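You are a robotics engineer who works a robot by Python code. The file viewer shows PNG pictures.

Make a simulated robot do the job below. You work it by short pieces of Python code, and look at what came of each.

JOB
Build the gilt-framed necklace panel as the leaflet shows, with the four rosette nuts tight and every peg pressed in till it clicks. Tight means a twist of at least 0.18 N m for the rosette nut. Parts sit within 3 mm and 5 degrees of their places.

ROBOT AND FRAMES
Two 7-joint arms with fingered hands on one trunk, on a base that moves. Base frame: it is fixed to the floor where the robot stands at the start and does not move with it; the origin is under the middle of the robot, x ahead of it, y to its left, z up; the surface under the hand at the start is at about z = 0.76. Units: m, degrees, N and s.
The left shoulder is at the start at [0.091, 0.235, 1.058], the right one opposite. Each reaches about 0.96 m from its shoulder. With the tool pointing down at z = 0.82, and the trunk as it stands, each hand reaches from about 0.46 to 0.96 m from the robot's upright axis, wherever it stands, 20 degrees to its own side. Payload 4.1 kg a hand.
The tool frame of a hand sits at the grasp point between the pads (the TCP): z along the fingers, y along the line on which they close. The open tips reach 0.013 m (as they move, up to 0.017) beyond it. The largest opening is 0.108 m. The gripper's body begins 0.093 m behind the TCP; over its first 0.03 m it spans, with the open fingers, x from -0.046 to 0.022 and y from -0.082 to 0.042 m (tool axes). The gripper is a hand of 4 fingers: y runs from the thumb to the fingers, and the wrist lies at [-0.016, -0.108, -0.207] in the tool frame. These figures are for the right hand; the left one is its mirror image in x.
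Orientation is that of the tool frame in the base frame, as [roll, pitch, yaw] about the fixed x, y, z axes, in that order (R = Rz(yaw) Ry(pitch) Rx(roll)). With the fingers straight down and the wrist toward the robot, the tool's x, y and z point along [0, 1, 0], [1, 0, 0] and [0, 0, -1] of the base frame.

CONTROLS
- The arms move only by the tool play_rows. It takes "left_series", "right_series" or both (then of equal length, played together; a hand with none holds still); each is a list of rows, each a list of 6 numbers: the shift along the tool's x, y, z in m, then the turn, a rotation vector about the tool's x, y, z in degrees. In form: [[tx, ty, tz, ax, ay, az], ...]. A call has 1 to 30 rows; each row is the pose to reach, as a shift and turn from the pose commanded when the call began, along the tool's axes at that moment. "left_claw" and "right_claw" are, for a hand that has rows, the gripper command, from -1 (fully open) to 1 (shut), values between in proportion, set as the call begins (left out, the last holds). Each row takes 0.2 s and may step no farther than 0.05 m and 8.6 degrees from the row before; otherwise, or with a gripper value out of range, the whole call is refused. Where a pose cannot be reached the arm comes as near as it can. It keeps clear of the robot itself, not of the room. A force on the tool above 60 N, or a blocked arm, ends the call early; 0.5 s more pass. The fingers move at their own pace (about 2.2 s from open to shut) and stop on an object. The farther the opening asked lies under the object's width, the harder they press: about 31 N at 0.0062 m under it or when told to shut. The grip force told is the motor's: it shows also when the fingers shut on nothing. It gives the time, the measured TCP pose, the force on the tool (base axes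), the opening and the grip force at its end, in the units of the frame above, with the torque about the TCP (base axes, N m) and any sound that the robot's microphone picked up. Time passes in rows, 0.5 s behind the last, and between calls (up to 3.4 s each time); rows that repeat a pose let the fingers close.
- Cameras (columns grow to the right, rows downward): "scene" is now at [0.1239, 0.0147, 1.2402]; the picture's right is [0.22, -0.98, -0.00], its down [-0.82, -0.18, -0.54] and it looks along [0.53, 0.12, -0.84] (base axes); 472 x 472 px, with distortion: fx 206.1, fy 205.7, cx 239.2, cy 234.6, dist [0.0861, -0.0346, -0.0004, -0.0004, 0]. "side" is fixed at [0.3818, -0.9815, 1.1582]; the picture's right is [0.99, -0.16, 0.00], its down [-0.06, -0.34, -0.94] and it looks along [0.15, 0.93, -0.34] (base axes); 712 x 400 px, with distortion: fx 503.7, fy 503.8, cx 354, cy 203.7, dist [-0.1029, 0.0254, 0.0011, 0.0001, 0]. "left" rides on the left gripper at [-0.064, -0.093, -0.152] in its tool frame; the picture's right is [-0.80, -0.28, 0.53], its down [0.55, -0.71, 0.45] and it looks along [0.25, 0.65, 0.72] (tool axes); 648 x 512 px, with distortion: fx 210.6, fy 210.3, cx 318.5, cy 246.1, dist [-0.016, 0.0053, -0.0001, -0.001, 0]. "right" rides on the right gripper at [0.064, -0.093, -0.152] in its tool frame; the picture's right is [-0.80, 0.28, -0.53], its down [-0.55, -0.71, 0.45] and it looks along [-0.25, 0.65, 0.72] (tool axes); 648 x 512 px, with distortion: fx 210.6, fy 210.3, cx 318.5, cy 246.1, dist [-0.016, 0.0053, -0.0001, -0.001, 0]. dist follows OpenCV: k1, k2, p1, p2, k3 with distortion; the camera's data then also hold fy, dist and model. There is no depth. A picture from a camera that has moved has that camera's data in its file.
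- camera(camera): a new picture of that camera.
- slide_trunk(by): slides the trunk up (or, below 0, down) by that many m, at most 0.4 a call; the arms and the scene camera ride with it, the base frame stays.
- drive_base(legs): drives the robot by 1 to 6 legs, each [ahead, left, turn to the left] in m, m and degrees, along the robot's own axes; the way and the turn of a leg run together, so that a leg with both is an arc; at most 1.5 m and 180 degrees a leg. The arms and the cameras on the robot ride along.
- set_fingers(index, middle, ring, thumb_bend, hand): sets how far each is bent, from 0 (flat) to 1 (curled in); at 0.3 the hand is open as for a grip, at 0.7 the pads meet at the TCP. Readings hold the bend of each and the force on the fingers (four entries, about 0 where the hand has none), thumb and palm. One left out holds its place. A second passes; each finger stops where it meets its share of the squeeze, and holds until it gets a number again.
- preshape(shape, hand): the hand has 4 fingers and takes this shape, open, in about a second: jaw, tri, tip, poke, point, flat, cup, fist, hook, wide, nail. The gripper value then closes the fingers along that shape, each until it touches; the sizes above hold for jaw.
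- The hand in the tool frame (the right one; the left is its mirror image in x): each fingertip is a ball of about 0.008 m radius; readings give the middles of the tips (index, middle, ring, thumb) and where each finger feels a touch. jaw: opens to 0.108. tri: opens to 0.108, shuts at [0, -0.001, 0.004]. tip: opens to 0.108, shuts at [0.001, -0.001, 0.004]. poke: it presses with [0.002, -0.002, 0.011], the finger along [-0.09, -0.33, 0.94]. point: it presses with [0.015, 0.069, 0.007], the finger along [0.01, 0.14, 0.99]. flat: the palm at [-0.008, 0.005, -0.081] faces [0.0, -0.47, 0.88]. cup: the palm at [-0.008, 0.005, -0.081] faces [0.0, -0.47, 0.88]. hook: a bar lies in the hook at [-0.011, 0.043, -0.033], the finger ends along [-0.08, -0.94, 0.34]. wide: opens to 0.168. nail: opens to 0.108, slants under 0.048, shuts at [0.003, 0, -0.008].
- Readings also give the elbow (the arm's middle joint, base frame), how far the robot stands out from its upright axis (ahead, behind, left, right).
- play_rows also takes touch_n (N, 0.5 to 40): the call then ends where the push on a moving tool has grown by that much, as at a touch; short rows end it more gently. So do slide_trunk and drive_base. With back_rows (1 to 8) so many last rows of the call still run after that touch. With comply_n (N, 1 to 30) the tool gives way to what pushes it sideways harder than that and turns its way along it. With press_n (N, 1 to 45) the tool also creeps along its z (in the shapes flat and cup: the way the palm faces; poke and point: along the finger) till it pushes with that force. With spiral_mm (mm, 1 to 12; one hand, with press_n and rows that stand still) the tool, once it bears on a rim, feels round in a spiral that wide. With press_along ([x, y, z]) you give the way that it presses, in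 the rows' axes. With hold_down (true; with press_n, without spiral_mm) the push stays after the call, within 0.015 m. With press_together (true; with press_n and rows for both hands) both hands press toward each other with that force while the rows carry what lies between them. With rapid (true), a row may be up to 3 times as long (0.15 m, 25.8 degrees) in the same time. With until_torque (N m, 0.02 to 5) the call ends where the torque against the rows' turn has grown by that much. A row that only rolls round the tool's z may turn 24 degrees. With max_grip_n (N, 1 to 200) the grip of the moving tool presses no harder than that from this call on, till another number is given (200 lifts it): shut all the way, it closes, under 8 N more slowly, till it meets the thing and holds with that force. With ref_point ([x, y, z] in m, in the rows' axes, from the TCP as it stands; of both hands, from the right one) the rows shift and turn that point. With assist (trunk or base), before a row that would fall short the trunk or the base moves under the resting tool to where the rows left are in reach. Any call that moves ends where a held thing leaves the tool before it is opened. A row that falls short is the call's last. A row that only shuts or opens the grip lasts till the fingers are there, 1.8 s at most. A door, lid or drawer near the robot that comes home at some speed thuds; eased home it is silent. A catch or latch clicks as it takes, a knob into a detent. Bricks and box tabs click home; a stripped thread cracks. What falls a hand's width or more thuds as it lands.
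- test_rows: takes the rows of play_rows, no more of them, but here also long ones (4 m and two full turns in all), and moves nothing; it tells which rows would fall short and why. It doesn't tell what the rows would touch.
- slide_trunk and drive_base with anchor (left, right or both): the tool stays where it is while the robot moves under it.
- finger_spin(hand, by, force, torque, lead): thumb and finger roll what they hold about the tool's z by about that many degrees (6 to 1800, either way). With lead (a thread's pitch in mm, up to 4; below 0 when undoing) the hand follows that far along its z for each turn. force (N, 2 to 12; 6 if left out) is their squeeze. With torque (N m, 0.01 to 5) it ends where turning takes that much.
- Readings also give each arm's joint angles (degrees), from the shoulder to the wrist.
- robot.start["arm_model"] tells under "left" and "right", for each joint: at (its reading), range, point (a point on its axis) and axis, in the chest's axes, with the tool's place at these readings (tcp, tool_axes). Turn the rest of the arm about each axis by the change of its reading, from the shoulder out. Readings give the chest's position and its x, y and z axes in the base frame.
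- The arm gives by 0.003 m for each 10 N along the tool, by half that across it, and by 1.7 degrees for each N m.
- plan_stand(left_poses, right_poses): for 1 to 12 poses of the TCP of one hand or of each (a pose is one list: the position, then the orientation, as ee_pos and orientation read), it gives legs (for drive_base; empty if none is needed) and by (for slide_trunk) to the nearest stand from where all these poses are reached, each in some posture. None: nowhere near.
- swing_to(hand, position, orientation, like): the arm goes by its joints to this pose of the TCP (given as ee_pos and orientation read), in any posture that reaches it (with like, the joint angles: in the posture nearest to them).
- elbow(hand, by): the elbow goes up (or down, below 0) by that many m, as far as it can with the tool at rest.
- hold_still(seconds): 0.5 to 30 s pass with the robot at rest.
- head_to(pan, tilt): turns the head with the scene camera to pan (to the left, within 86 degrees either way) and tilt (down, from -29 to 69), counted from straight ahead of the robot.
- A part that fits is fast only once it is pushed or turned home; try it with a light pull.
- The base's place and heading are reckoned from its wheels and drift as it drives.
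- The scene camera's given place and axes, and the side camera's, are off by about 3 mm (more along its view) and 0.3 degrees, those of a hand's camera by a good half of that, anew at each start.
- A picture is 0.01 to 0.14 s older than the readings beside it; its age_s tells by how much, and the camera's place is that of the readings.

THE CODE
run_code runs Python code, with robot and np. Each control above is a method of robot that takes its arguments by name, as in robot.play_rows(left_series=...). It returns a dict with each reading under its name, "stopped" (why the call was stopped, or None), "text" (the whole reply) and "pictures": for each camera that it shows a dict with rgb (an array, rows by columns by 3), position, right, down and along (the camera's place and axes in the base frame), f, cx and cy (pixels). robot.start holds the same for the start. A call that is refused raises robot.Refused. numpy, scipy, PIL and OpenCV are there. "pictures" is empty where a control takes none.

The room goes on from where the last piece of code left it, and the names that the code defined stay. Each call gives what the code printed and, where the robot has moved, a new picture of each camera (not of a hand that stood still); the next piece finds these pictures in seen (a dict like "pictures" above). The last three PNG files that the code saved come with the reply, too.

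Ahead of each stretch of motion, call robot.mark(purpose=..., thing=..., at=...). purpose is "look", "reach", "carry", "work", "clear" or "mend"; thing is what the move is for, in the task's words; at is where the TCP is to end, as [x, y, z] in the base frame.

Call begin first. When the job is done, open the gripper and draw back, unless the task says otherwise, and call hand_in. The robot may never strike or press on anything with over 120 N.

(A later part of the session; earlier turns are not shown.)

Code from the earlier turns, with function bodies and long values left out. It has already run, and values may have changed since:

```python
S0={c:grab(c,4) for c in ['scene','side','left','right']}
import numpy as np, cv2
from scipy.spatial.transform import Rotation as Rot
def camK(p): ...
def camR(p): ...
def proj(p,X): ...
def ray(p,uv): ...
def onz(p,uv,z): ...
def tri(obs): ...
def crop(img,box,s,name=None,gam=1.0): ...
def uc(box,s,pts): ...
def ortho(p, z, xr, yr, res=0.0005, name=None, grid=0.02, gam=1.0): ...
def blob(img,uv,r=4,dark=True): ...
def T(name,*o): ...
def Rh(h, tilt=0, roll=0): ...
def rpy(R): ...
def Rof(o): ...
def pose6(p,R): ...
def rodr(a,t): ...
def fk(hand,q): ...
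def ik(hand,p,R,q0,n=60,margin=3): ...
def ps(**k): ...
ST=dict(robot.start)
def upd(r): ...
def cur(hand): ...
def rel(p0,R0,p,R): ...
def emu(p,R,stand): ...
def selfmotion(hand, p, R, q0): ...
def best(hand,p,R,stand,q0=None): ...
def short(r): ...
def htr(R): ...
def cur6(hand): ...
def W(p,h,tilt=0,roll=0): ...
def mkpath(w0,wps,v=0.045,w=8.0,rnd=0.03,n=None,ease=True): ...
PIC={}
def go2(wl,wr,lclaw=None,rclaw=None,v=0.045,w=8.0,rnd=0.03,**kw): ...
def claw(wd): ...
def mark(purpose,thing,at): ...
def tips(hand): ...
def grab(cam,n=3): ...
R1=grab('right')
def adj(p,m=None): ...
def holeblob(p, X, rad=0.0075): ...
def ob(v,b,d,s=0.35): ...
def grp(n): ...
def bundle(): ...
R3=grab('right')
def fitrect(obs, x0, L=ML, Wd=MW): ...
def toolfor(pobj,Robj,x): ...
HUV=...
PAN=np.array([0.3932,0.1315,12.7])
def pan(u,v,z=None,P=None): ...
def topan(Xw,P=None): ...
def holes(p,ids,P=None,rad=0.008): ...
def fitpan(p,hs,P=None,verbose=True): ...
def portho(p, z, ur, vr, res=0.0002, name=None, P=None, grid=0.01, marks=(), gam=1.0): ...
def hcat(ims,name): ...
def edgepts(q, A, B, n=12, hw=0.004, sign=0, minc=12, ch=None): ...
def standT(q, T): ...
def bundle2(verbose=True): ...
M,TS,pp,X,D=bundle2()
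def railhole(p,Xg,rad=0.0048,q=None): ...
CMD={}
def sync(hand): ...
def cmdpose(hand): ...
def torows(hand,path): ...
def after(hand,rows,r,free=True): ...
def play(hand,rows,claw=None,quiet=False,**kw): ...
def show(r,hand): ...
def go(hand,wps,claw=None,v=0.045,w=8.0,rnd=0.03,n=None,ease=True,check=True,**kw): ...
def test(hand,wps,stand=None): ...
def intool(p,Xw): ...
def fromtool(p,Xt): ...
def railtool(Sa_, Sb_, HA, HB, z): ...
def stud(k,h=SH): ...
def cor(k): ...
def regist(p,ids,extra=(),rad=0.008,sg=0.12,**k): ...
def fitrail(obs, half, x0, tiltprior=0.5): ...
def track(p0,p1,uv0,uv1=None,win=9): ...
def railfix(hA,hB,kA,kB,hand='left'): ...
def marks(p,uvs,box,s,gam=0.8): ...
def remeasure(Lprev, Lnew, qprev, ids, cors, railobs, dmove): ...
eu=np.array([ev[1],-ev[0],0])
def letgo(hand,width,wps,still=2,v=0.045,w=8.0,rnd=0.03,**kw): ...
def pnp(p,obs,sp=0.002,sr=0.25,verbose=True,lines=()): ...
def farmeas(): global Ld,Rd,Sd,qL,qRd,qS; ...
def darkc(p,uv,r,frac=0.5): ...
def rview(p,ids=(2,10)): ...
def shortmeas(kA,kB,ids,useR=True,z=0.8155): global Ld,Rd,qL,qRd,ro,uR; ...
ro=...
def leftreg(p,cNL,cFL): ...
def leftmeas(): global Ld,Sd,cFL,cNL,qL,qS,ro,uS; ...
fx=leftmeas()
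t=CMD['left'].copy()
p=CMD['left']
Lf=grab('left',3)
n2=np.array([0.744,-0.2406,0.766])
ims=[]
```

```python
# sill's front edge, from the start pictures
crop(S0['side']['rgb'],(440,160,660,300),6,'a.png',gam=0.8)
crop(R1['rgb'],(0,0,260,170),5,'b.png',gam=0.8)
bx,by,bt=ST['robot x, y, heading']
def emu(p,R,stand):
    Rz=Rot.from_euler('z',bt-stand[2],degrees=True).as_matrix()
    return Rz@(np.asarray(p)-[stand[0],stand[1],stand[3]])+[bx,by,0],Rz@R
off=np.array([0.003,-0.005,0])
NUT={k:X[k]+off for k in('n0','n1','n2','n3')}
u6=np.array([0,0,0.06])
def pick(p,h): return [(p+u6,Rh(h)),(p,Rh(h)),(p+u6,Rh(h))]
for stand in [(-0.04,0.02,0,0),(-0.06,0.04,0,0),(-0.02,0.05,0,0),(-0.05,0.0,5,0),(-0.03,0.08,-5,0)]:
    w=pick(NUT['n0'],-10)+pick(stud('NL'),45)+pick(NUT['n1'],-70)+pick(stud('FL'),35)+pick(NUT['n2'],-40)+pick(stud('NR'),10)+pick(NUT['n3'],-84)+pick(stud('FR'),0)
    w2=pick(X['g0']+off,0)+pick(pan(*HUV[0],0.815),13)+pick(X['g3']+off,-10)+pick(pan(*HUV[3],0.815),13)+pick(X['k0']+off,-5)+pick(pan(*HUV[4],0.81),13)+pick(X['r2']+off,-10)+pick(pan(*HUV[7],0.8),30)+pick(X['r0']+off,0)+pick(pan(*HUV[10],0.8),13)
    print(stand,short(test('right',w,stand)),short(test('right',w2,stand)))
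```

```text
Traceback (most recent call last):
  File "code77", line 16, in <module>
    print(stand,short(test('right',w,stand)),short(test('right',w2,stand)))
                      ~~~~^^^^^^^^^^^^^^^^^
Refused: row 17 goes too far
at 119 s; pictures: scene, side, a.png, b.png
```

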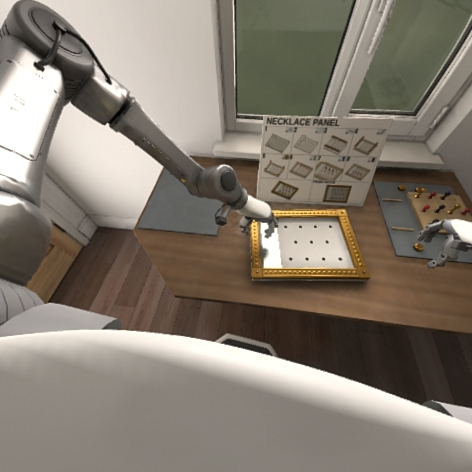

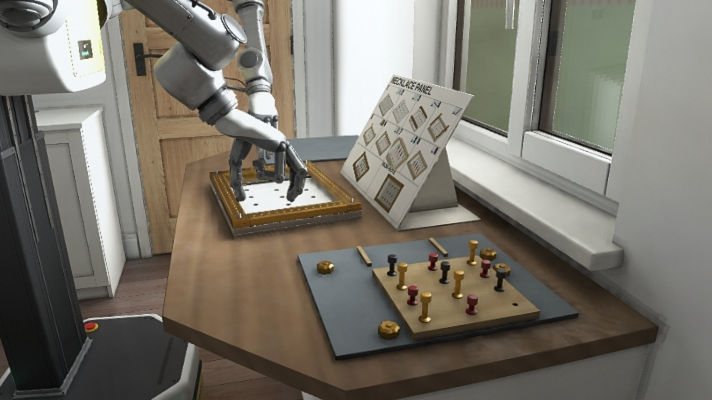

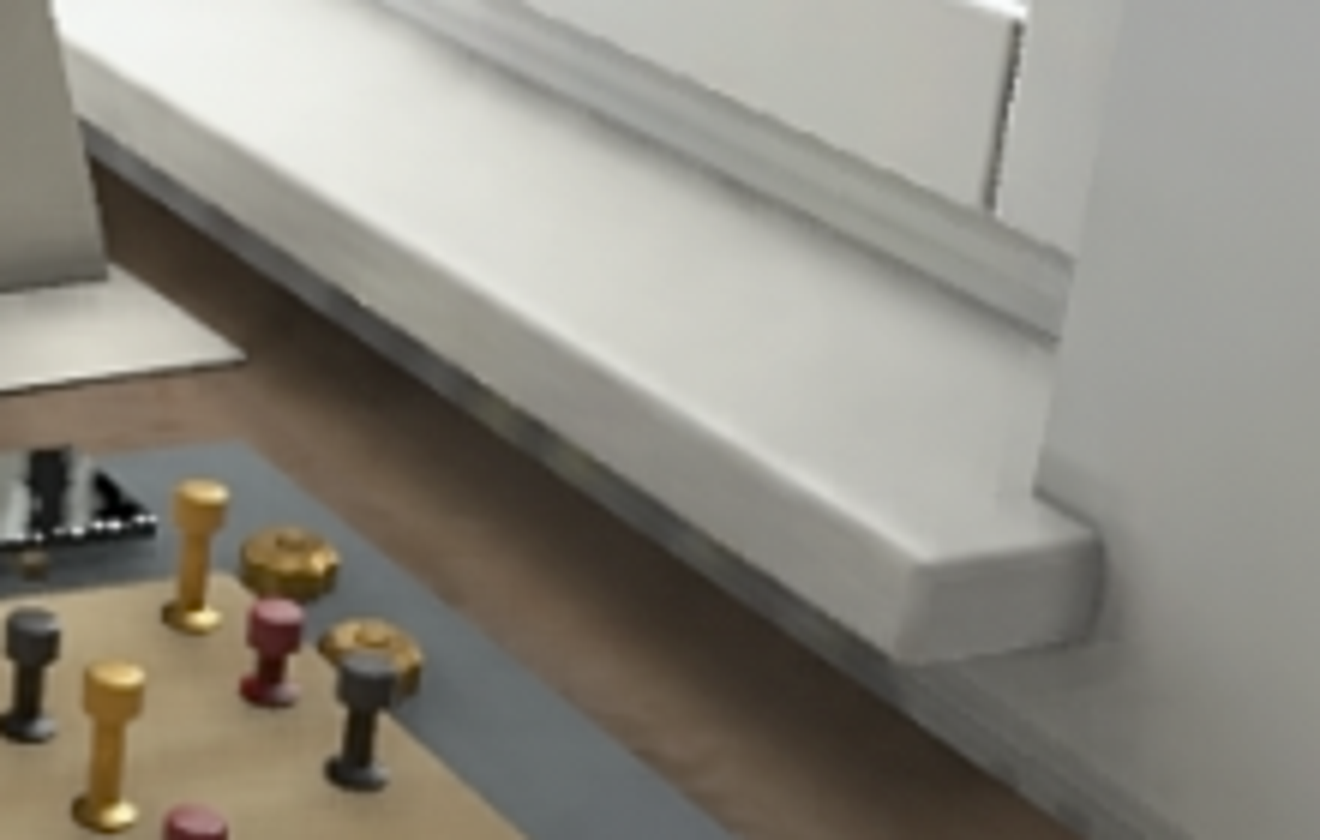

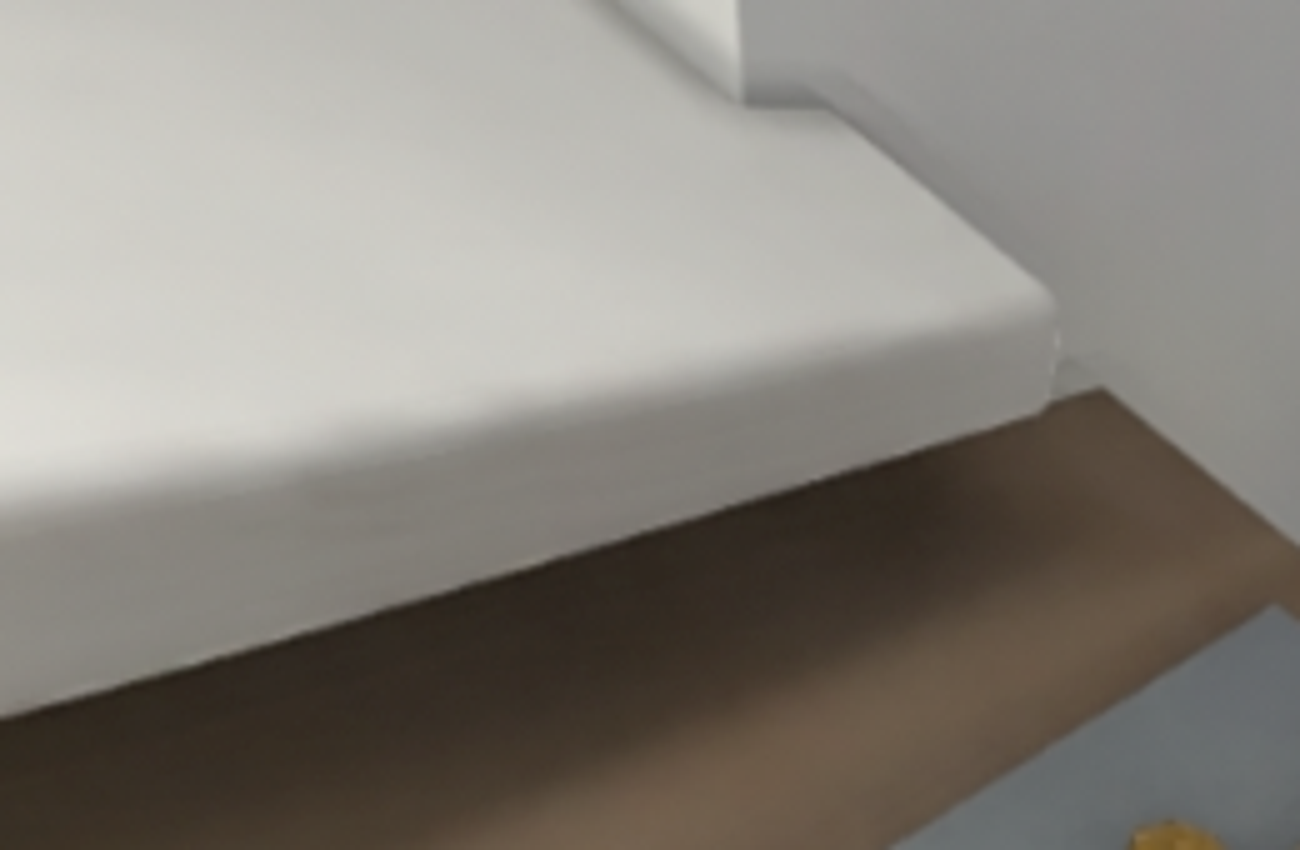

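```python
print('sill corner',tri([(adj(S0['side']),uc((440,160),6,(922,562))),(adj(R1),uc((0,0),5,(1055,300)))]))
for stand in [(-0.04,0.02,0,0),(-0.06,0.04,0,0),(-0.02,0.05,0,0),(-0.05,0.0,5,0),(-0.03,0.08,-5,0)]:
    ws=[pick(NUT['n0'],-10)+pick(stud('NL'),45)+pick(NUT['n1'],-70)+pick(stud('FL'),35),pick(NUT['n2'],-40)+pick(stud('NR'),10)+pick(NUT['n3'],-84)+pick(stud('FR'),0),
    pick(X['g0']+off,0)+pick(pan(*HUV[0],0.815),13)+pick(X['g3']+off,-10)+pick(pan(*HUV[3],0.815),13)+pick(X['k0']+off,-5),pick(X['r2']+off,-10)+pick(pan(*HUV[7],0.8),30)+pick(X['r0']+off,0)+pick(pan(*HUV[10],0.8),13)]
    print(stand)
    for w in ws: print('    ',str(short(test('right',w,stand)))[:200])
```

```text
sill corner (array([ 0.8534, -0.3776,  0.8281]), [array([-0.22,  0.25]), array([-0.15, -0.54])])
(-0.04, 0.02, 0, 0)
     {'right hand would fall short': 'row 10, 11, 12 (row 10: the arm would meet the other arm; short by 0.211 m and 29.0 degrees; the last pose is in reach with the trunk moved by 0.1 m; with assist the r
     {'every row is in reach': ''}
     {'right hand would fall short': 'row 4, 5, 6, 7 (row 4: the arm would meet the other arm; short by 0.1 m and 2.0 degrees; another posture of the arm reaches the last pose; with assist the robot looks 
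     {'every row is in reach': ''}
(-0.06, 0.04, 0, 0)
     {'right hand would fall short': 'row 10, 11, 12 (row 10: the arm would meet the other arm; short by 0.195 m and 27.0 degrees; the last pose is in reach with the trunk moved by 0.15 m; with assist the 
     {'right hand would fall short': 'row 8, 9 (row 8: joint 4 at its end (1 is at the shoulder); short by 0.04 m and 0.0 degrees; another posture of the arm reaches the last pose; with assist the robot lo
     {'right hand would fall short': 'row 4, 5, 6, 7 (row 4: the arm would meet the other arm; short by 0.119 m and 2.0 degrees; another posture of the arm reaches the last pose; with assist the robot look
     {'every row is in reach': ''}
(-0.02, 0.05, 0, 0)
     {'right hand would fall short': 'row 10, 11, 12 (row 10: the arm would meet the other arm; short by 0.162 m and 23.0 degrees; the last pose is in reach with the trunk moved by 0.1 m; with assist the r
     {'right hand would fall short': 'row 4, 6 (row 4: joint 4 at its end (1 is at the shoulder); short by 0.045 m and 5.0 degrees; another posture of the arm reaches the last pose; with assist the robot l
     {'right hand would fall short': 'row 4, 5, 6, 7 (row 4: the arm would meet the other arm; short by 0.057 m and 1.0 degrees; another posture of the arm reaches the last pose; with assist the robot look
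     {'every row is in reach': ''}
(-0.05, 0.0, 5, 0)
     {'right hand would fall short': 'row 10, 11, 12 (row 10: the arm would meet the other arm; short by 0.191 m and 27.0 degrees; the last pose is in reach with the trunk moved by 0.15 m; with assist the 
     {'every row is in reach': ''}
     {'right hand would fall short': 'row 4, 5, 6, 7 (row 4: the arm would meet the other arm; short by 0.119 m and 2.0 degrees; another posture of the arm reaches the last pose; with assist the robot look
     {'every row is in reach': ''}
(-0.03, 0.08, -5, 0)
     {'right hand would fall short': "row 4, 5, 6, 10, 11, 12 (row 4: the arm would meet the robot's body; short by 0.05 m and 5.0 degrees; the last pose is in reach with the trunk moved by 0.1 m; with ass
     {'right hand would fall short': 'row 4, 6, 8 (row 4: joint 4 at its end (1 is at the shoulder); short by 0.023 m and 2.0 degrees; another posture of the arm reaches the last pose; with assist the robo
     {'right hand would fall short': 'row 4, 5, 6, 7 (row 4: the arm would meet the other arm; short by 0.078 m and 2.0 degrees; another posture of the arm reaches the last pose; with assist the robot look
     {'every row is in reach': ''}
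at 119 s; pictures: scene, side
```

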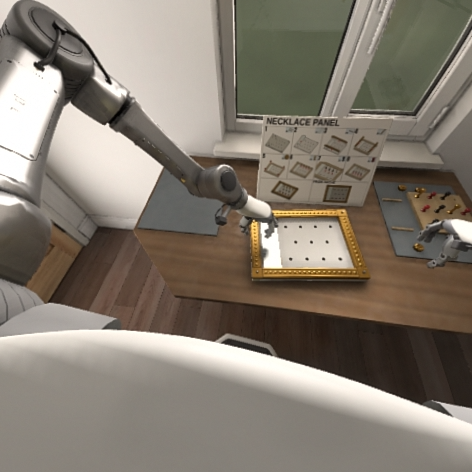

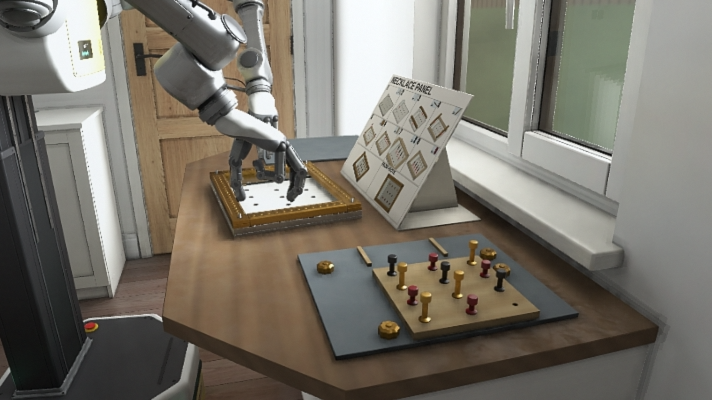

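```python
def go2(wl,wr,lclaw=None,rclaw=None,v=0.045,w=8.0,rnd=0.03,**kw):
    n=max(len(mkpath(CMD['left'],wl,v,w,rnd)),len(mkpath(CMD['right'],wr,v,w,rnd)))
    a=dict(left_series=torows('left',mkpath(CMD['left'],wl,v,w,rnd,n)),right_series=torows('right',mkpath(CMD['right'],wr,v,w,rnd,n)))
    t=robot.test_rows(**a)
    if 'every row is in reach' not in t['text']: raise RuntimeError(t['text'])
    rows=dict(a)
    if lclaw is not None: a['left_claw']=float(lclaw)
    if rclaw is not None: a['right_claw']=float(rclaw)
    r=upd(robot.play_rows(**a,**kw)); PIC.update(r['pictures'])
    for h in('left','right'): after(h,rows[h+'_series'],r); show(r,h)
    return r
sync('right')
print(short(test('right',pick(NUT['n0'],-20)+pick(stud('NL'),35)+pick(NUT['n1'],-65))))
n0=NUT['n0'].copy(); n0[2]=0.812
mark('reach','rosette nut',n0)
r=upd(robot.preshape(shape='tip',hand='right')); print(r['right_fingertips'])
r=go2([W([0.33,0.52,0.885],-77)],[W(n0+[-0.01,0.005,0.03],-18),W(n0,-20)],rclaw=claw(0.042))
print(r['right_fingertips'],r['right_joint angles'])
Rn=grab('right',3); sdn=grab('side',3)
hcat([crop(Rn['rgb'],(260,220,380,360),6,gam=0.8),crop(sdn['rgb'],(280,190,380,290),8)],'a.png')
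ortho(adj(Rn),0.778,(0.42,0.50),(-0.29,-0.21),0.0001,'b.png',grid=0.005)
```

```text
{'every row is in reach': ''}
[[0.0005, 0.0561, 0.0052], [-0.0086, -0.0042, -0.0491], [-0.0266, -0.0068, -0.0598], [-0.0073, -0.0606, 0.002]]
t=122.8 left pose [  0.3289   0.5184   0.8853 -76.9      0.2     -0.    ] err mm [-1.1 -1.6  0.3] F [0.2, -0.6, 0.9] T [-0.01, -0.03, -0.01] w 0.0512 grip 0.0 stopped: None
t=122.8 right pose [  0.4615  -0.2472   0.8138 -20.1     -0.1      0.    ] err mm [2.  0.1 1.8] F [-0.1, -0.8, -0.5] T [0.02, -0.01, 0.0] w 0.0412 grip 0.0 stopped: None
[[-0.0003, 0.0279, 0.0035], [-0.0099, -0.004, -0.0509], [-0.0274, -0.0069, -0.0586], [-0.0017, -0.0297, 0.0031]] [80.6, 77.0, -117.4, 88.7, -129.9, 27.1, -95.5]
at 123 s; pictures: scene, right, left, side, a.png, b.png
```

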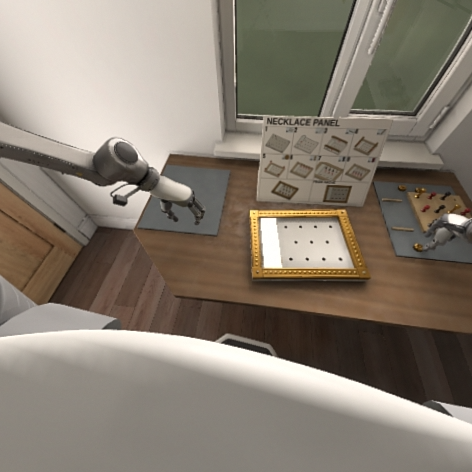

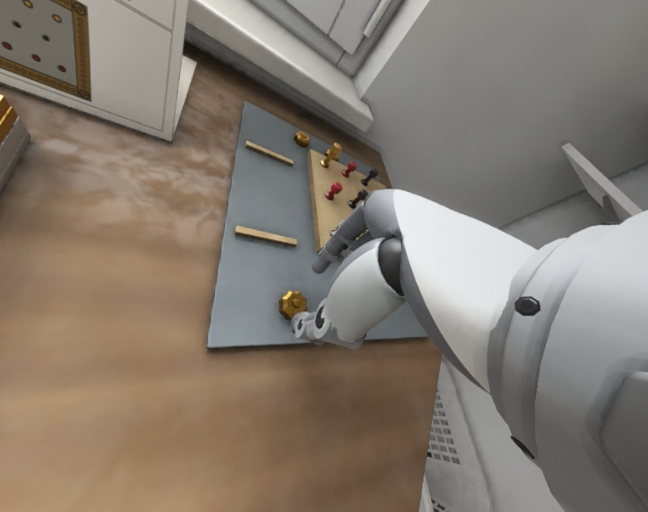

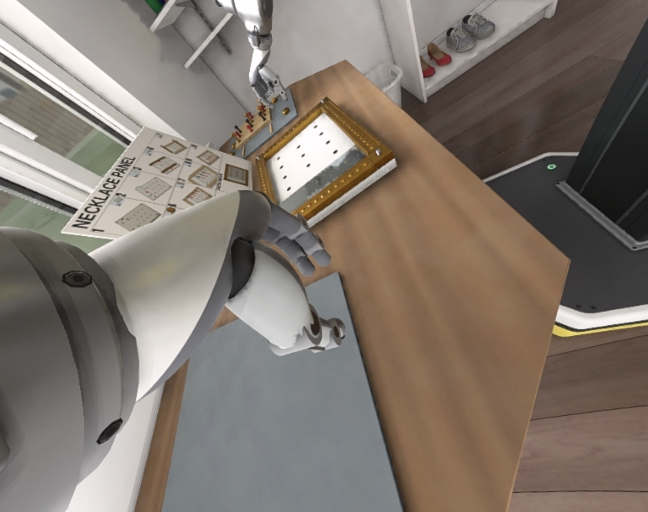

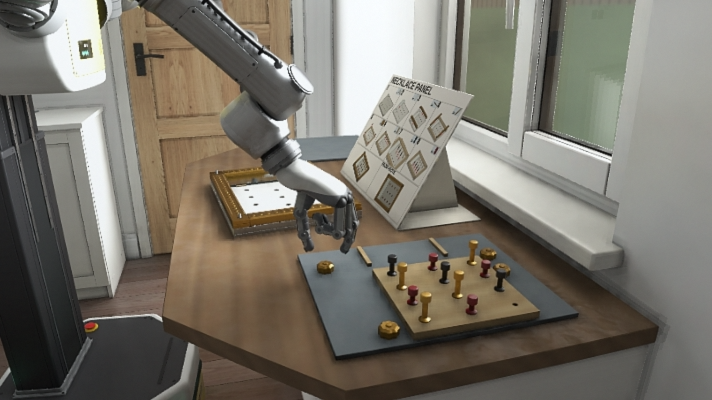

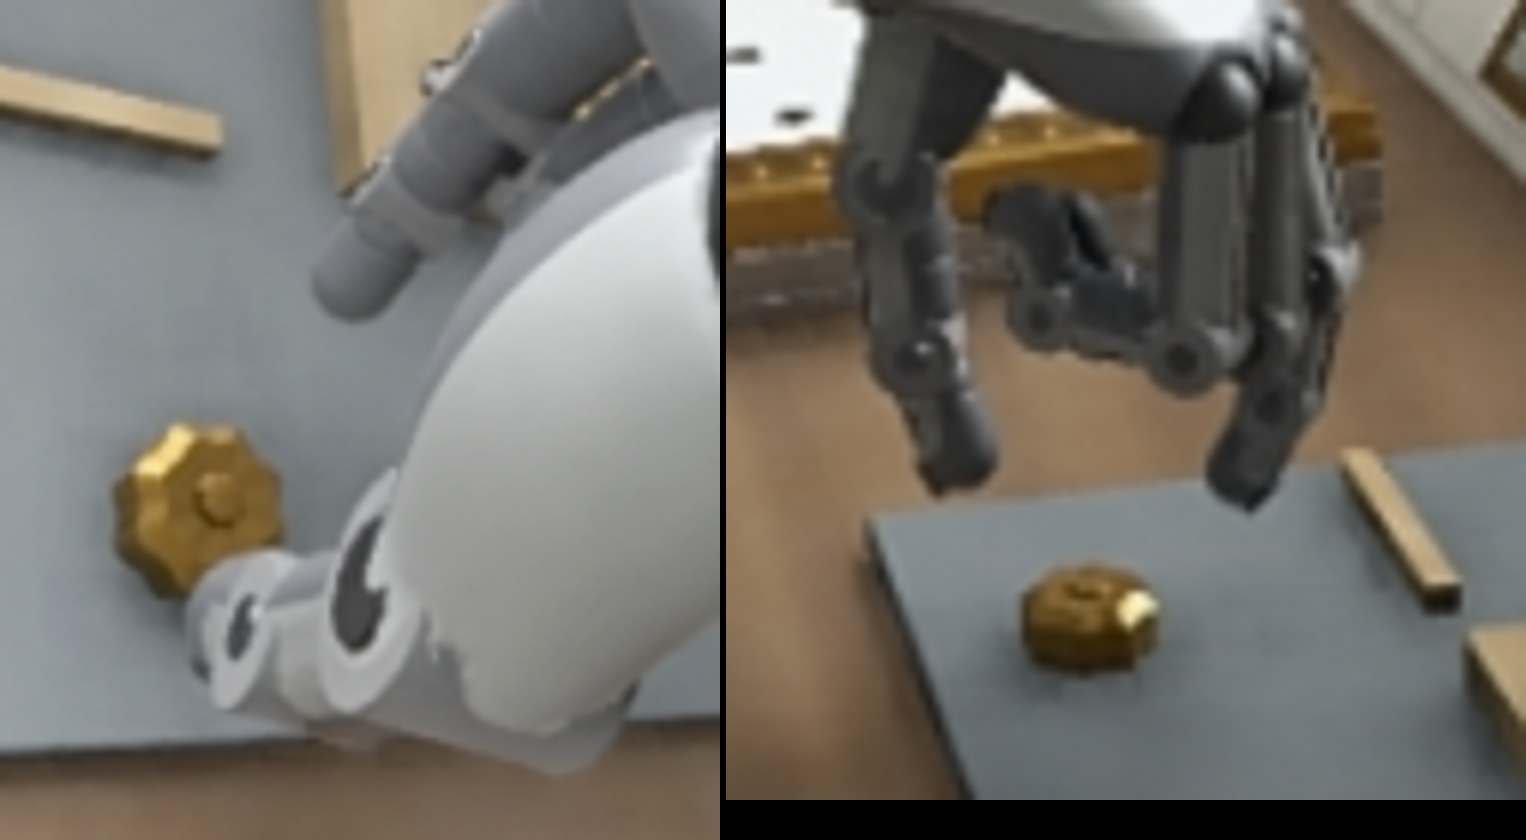

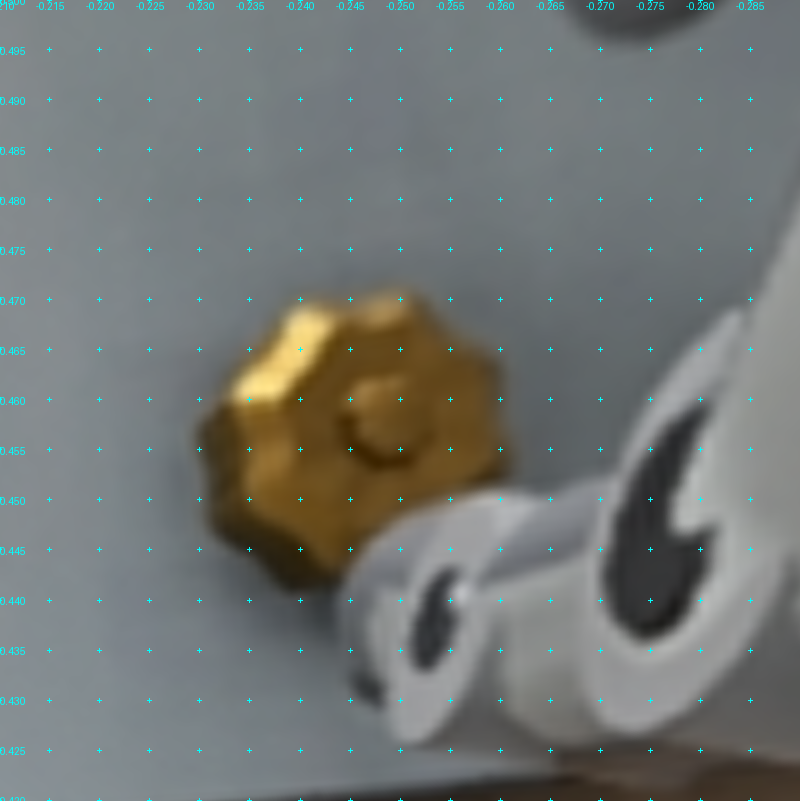

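```python
def descend(hand,target,last=0.006,step=0.002,touch=2.0,over=0.003,v=0.02):
    # quick to `last` above the target, then slowly with a touch stop
    t=np.array(target,float)
    r=go(hand,[t+[0,0,last,0,0,0]],v=v,check=False)
    e=cur6(hand)-CMD[hand]; t2=t.copy(); t2[:2]-=e[:2]*0.6; t2[2]-=e[2]*0.6
    zs=np.arange(last-step,-over-1e-9,-step)
    return play(hand,torows(hand,[t2+[0,0,z,0,0,0] for z in zs]),touch_n=touch)
sync('right')
h=-40; c=np.array([0.4573,-0.2477,0.7785]); g=c-Rh(h)@[-0.001,-0.001,0]
mark('reach','rosette nut',g)
r=descend('right',W(g,h))
print(r['right_fingertips'])
r=play('right',[[0]*6],claw=1,max_grip_n=8)
print(r['right_fingertips'],r['right_finger forces'])
Rn2=grab('right',3); sdn=grab('side',3)
hcat([crop(Rn2['rgb'],(270,235,360,335),8,gam=0.8),crop(sdn['rgb'],(295,230,360,290),13)],'a.png')
```

```text
t=124.8 right pose [  0.4587  -0.248    0.7844 -40.       0.       0.    ] err mm [-0.  -0.4 -0.1] F [0.3, 0.4, 0.0] T [-0.04, -0.02, 0.0] w 0.0412 grip 0.1 stopped: None
t=126.0 right pose [  0.4582  -0.2492   0.7818 -40.       0.       0.    ] err mm [0. 0. 0.] F [0.6, 0.2, 1.0] T [-0.01, 0.0, 0.03] w 0.0416 grip 0.1 stopped: stopped in row 3 (right hand): the force on the tool changed by as much as was asked; the commanded pose now lies on the row's line, as far along as the tool got
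[[-0.0003, 0.0279, 0.0035], [-0.0099, -0.004, -0.0509], [-0.0274, -0.0069, -0.0586], [-0.0017, -0.0297, 0.0031]]
t=126.7 right pose [  0.4581  -0.2491   0.782  -40.       0.       0.    ] err mm [-0.1  0.1  0.2] F [-0.9, -1.0, 1.1] T [0.01, 0.0, -0.01] w 0.0288 grip 0.1 stopped: None
    {'right_mean force': [-0.12, 0.17, 0.38], 'right_touch': [[0.0044, 0.0256, 0.0134], None, None, [0.002, -0.022, 0.0106]]}
[[-0.0001, 0.0234, 0.0041], [-0.0099, -0.004, -0.0509], [-0.0274, -0.0069, -0.0586], [-0.0009, -0.0223, 0.0028]] [0.7, 0.1, 0.0, 0.0, 0.3, 0.0]
at 127 s; pictures: scene, right, side, a.png
```

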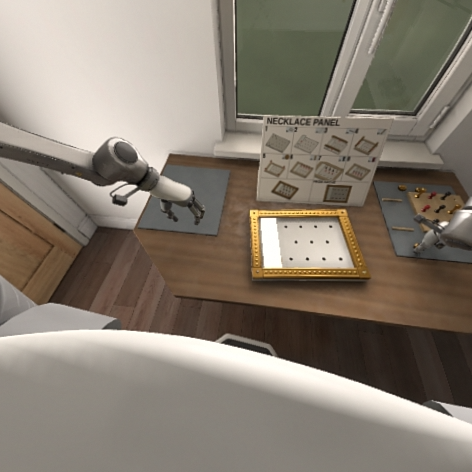

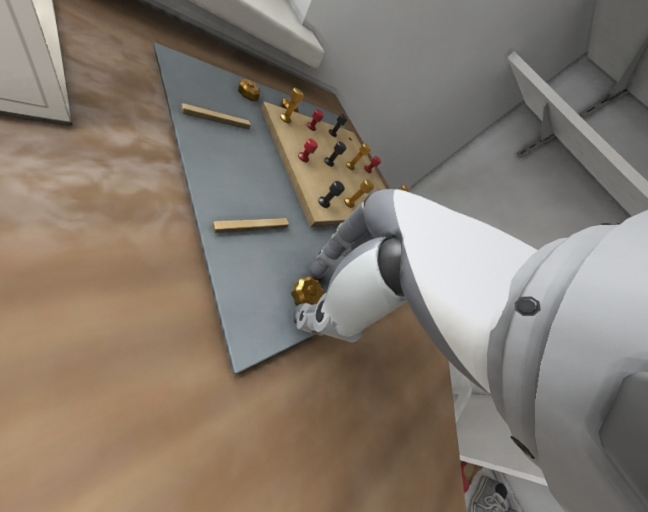

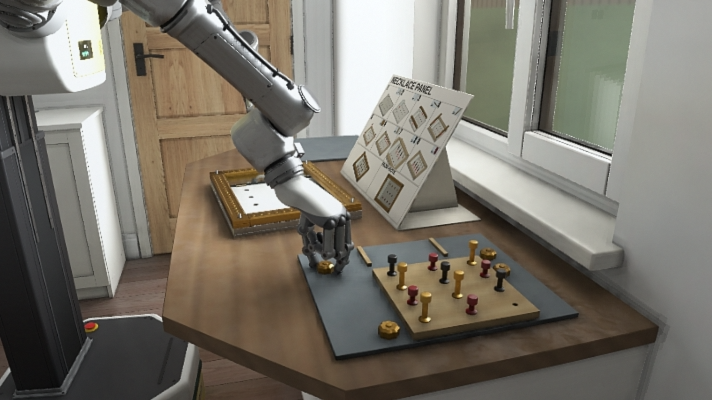

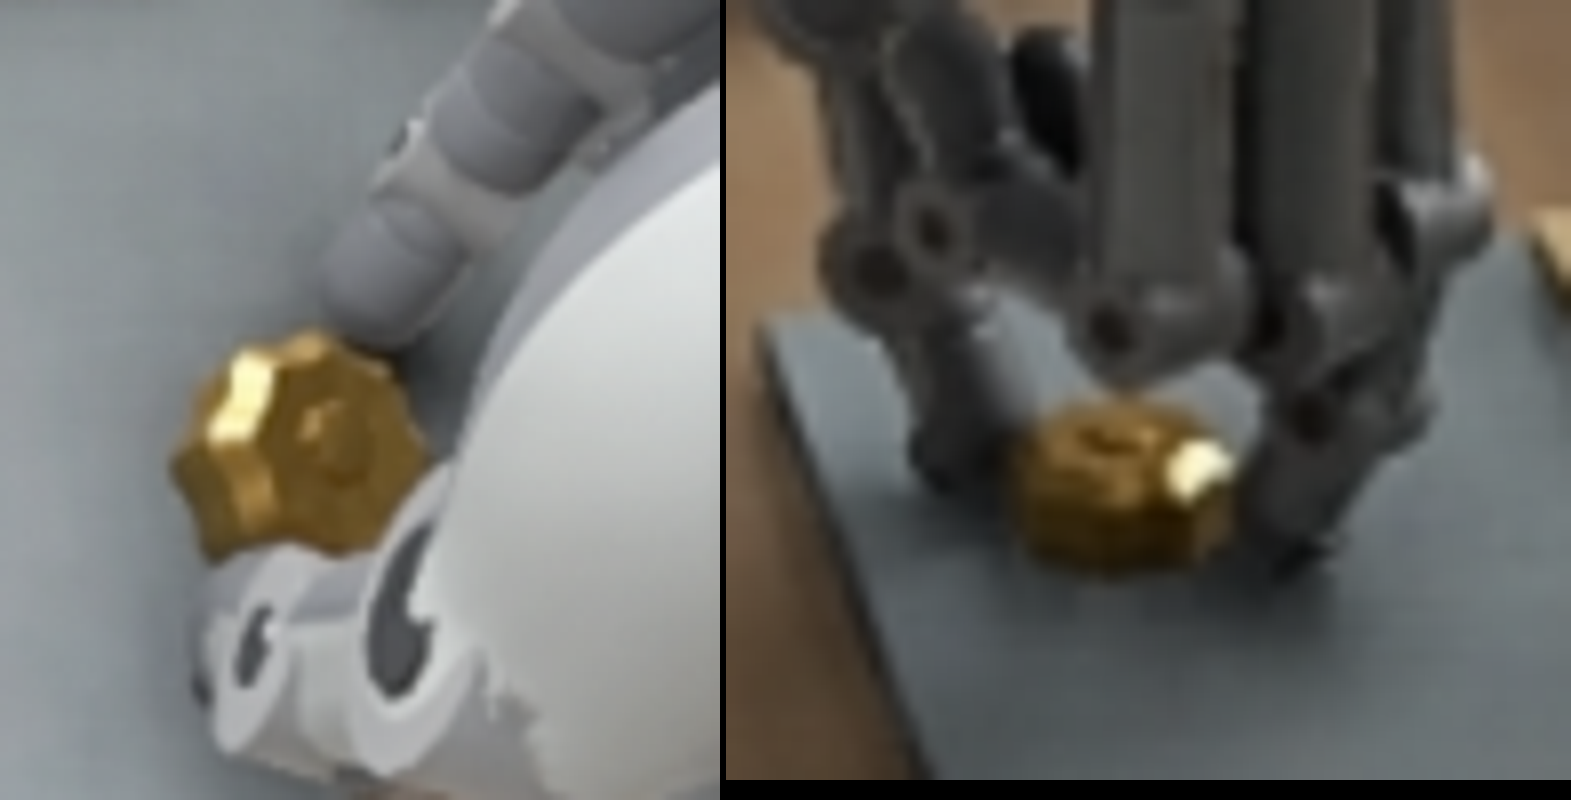

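```python
r=play('right',[[0]*6]*2,claw=1,max_grip_n=8)
print(r['right_fingertips'],r['right_finger forces'])
Rn2=grab('right',3); sdn=grab('side',3)
hcat([crop(Rn2['rgb'],(270,235,360,335),8,gam=0.8),crop(sdn['rgb'],(295,230,360,290),13)],'a.png')
```

```text
t=127.5 right pose [  0.4582  -0.2489   0.7821 -40.      -0.1     -0.    ] err mm [0.  0.3 0.3] F [0.0, 1.0, 1.2] T [0.0, -0.03, 0.03] w 0.021 grip 8.3 stopped: None
    {'right_mean force': [0.07, -0.05, 0.87], 'right_touch': [[-0.0006, 0.0152, 0.0057], None, None, [-0.0004, -0.0117, 0.003]]}
[[-0.0005, 0.0192, 0.0034], [-0.0091, -0.0037, -0.0554], [-0.0274, -0.0075, -0.0636], [-0.0011, -0.0182, 0.0035]] [8.0, 0.0, 0.1, 0.1, 7.0, 0.0]
at 128 s; pictures: scene, right, side, a.png
```

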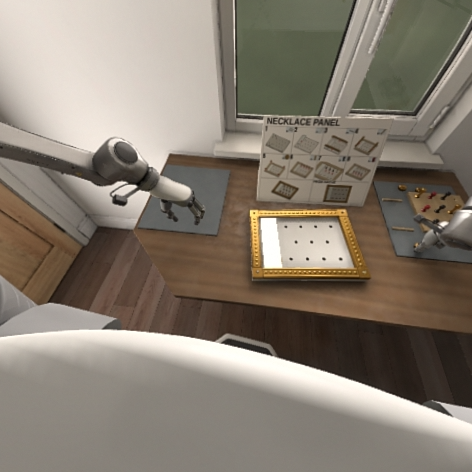

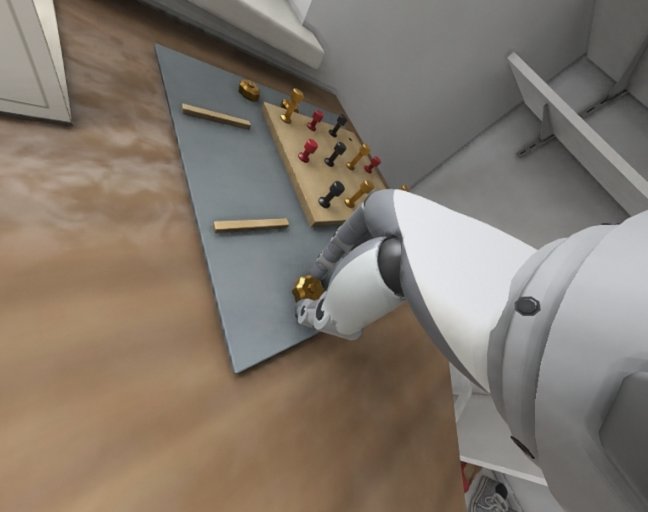

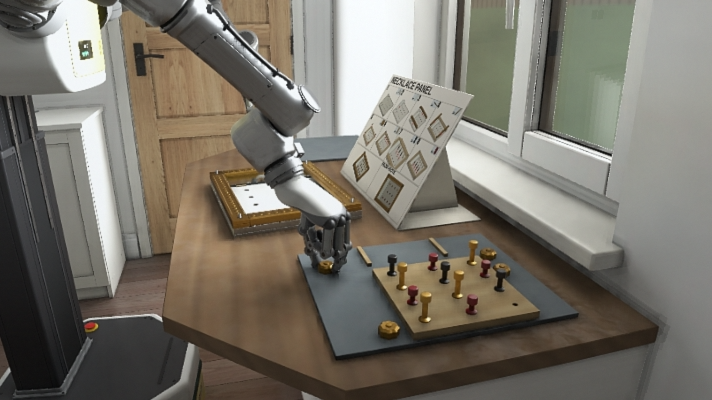

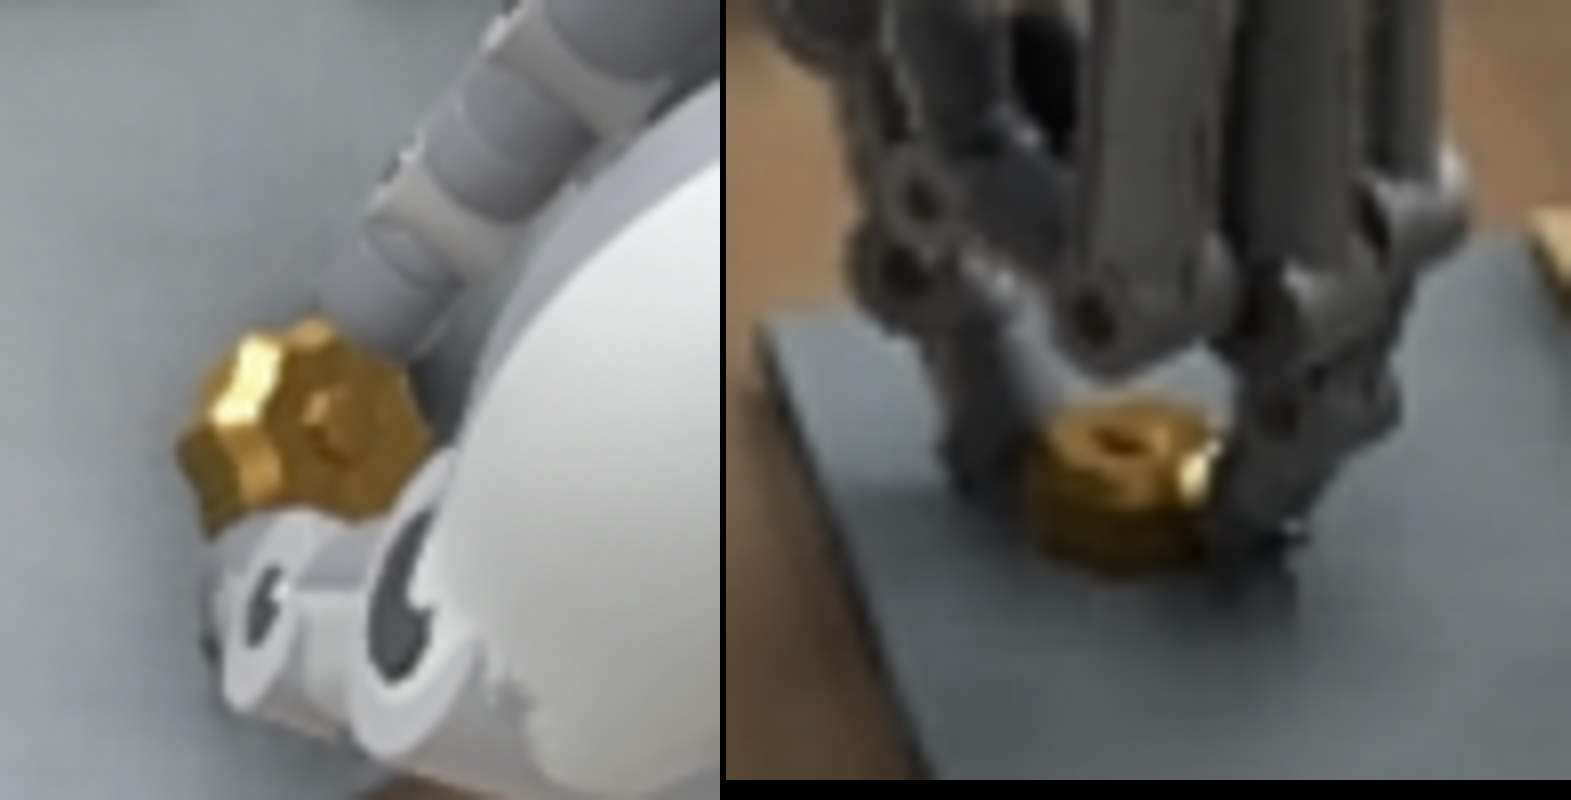

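```python
R0_=grab('right'); L0_=grab('left'); S0_=grab('scene'); D0_=grab('side')
hcat([crop(R0_['rgb'],(0,0,648,512),1.5),crop(R0_['rgb'],(270,235,370,335),7.68)],'a.png')
hcat([crop(L0_['rgb'],(0,0,648,512),1.5),crop(S0_['rgb'],(0,0,472,472),1.6)],'b.png')
crop(D0_['rgb'],(0,0,712,400),2,'c.png')
print(CMD, NUT, PAN, [ (k,stud(k)) for k in ('NL','FL','NR','FR')])
```

```text
{'left': array([  0.33 ,   0.52 ,   0.885, -77.   ,   0.   ,  -0.   ]), 'right': array([  0.4582,  -0.2492,   0.7818, -40.    ,   0.    ,  -0.    ])} {'n0': array([ 0.4595, -0.2473,  0.7809]), 'n1': array([ 0.5227, -0.4402,  0.7809]), 'n2': array([ 0.747 , -0.2457,  0.7809]), 'n3': array([ 0.7442, -0.3074,  0.7809])} [ 0.3922  0.1334 12.75  ] [('NL', array([0.2391, 0.2675, 0.8035])), ('FL', array([0.4726, 0.3204, 0.8035])), ('NR', array([ 0.3118, -0.0536,  0.8035])), ('FR', array([ 0.5453, -0.0007,  0.8035]))]
at 128 s; pictures: a.png, b.png, c.png
```

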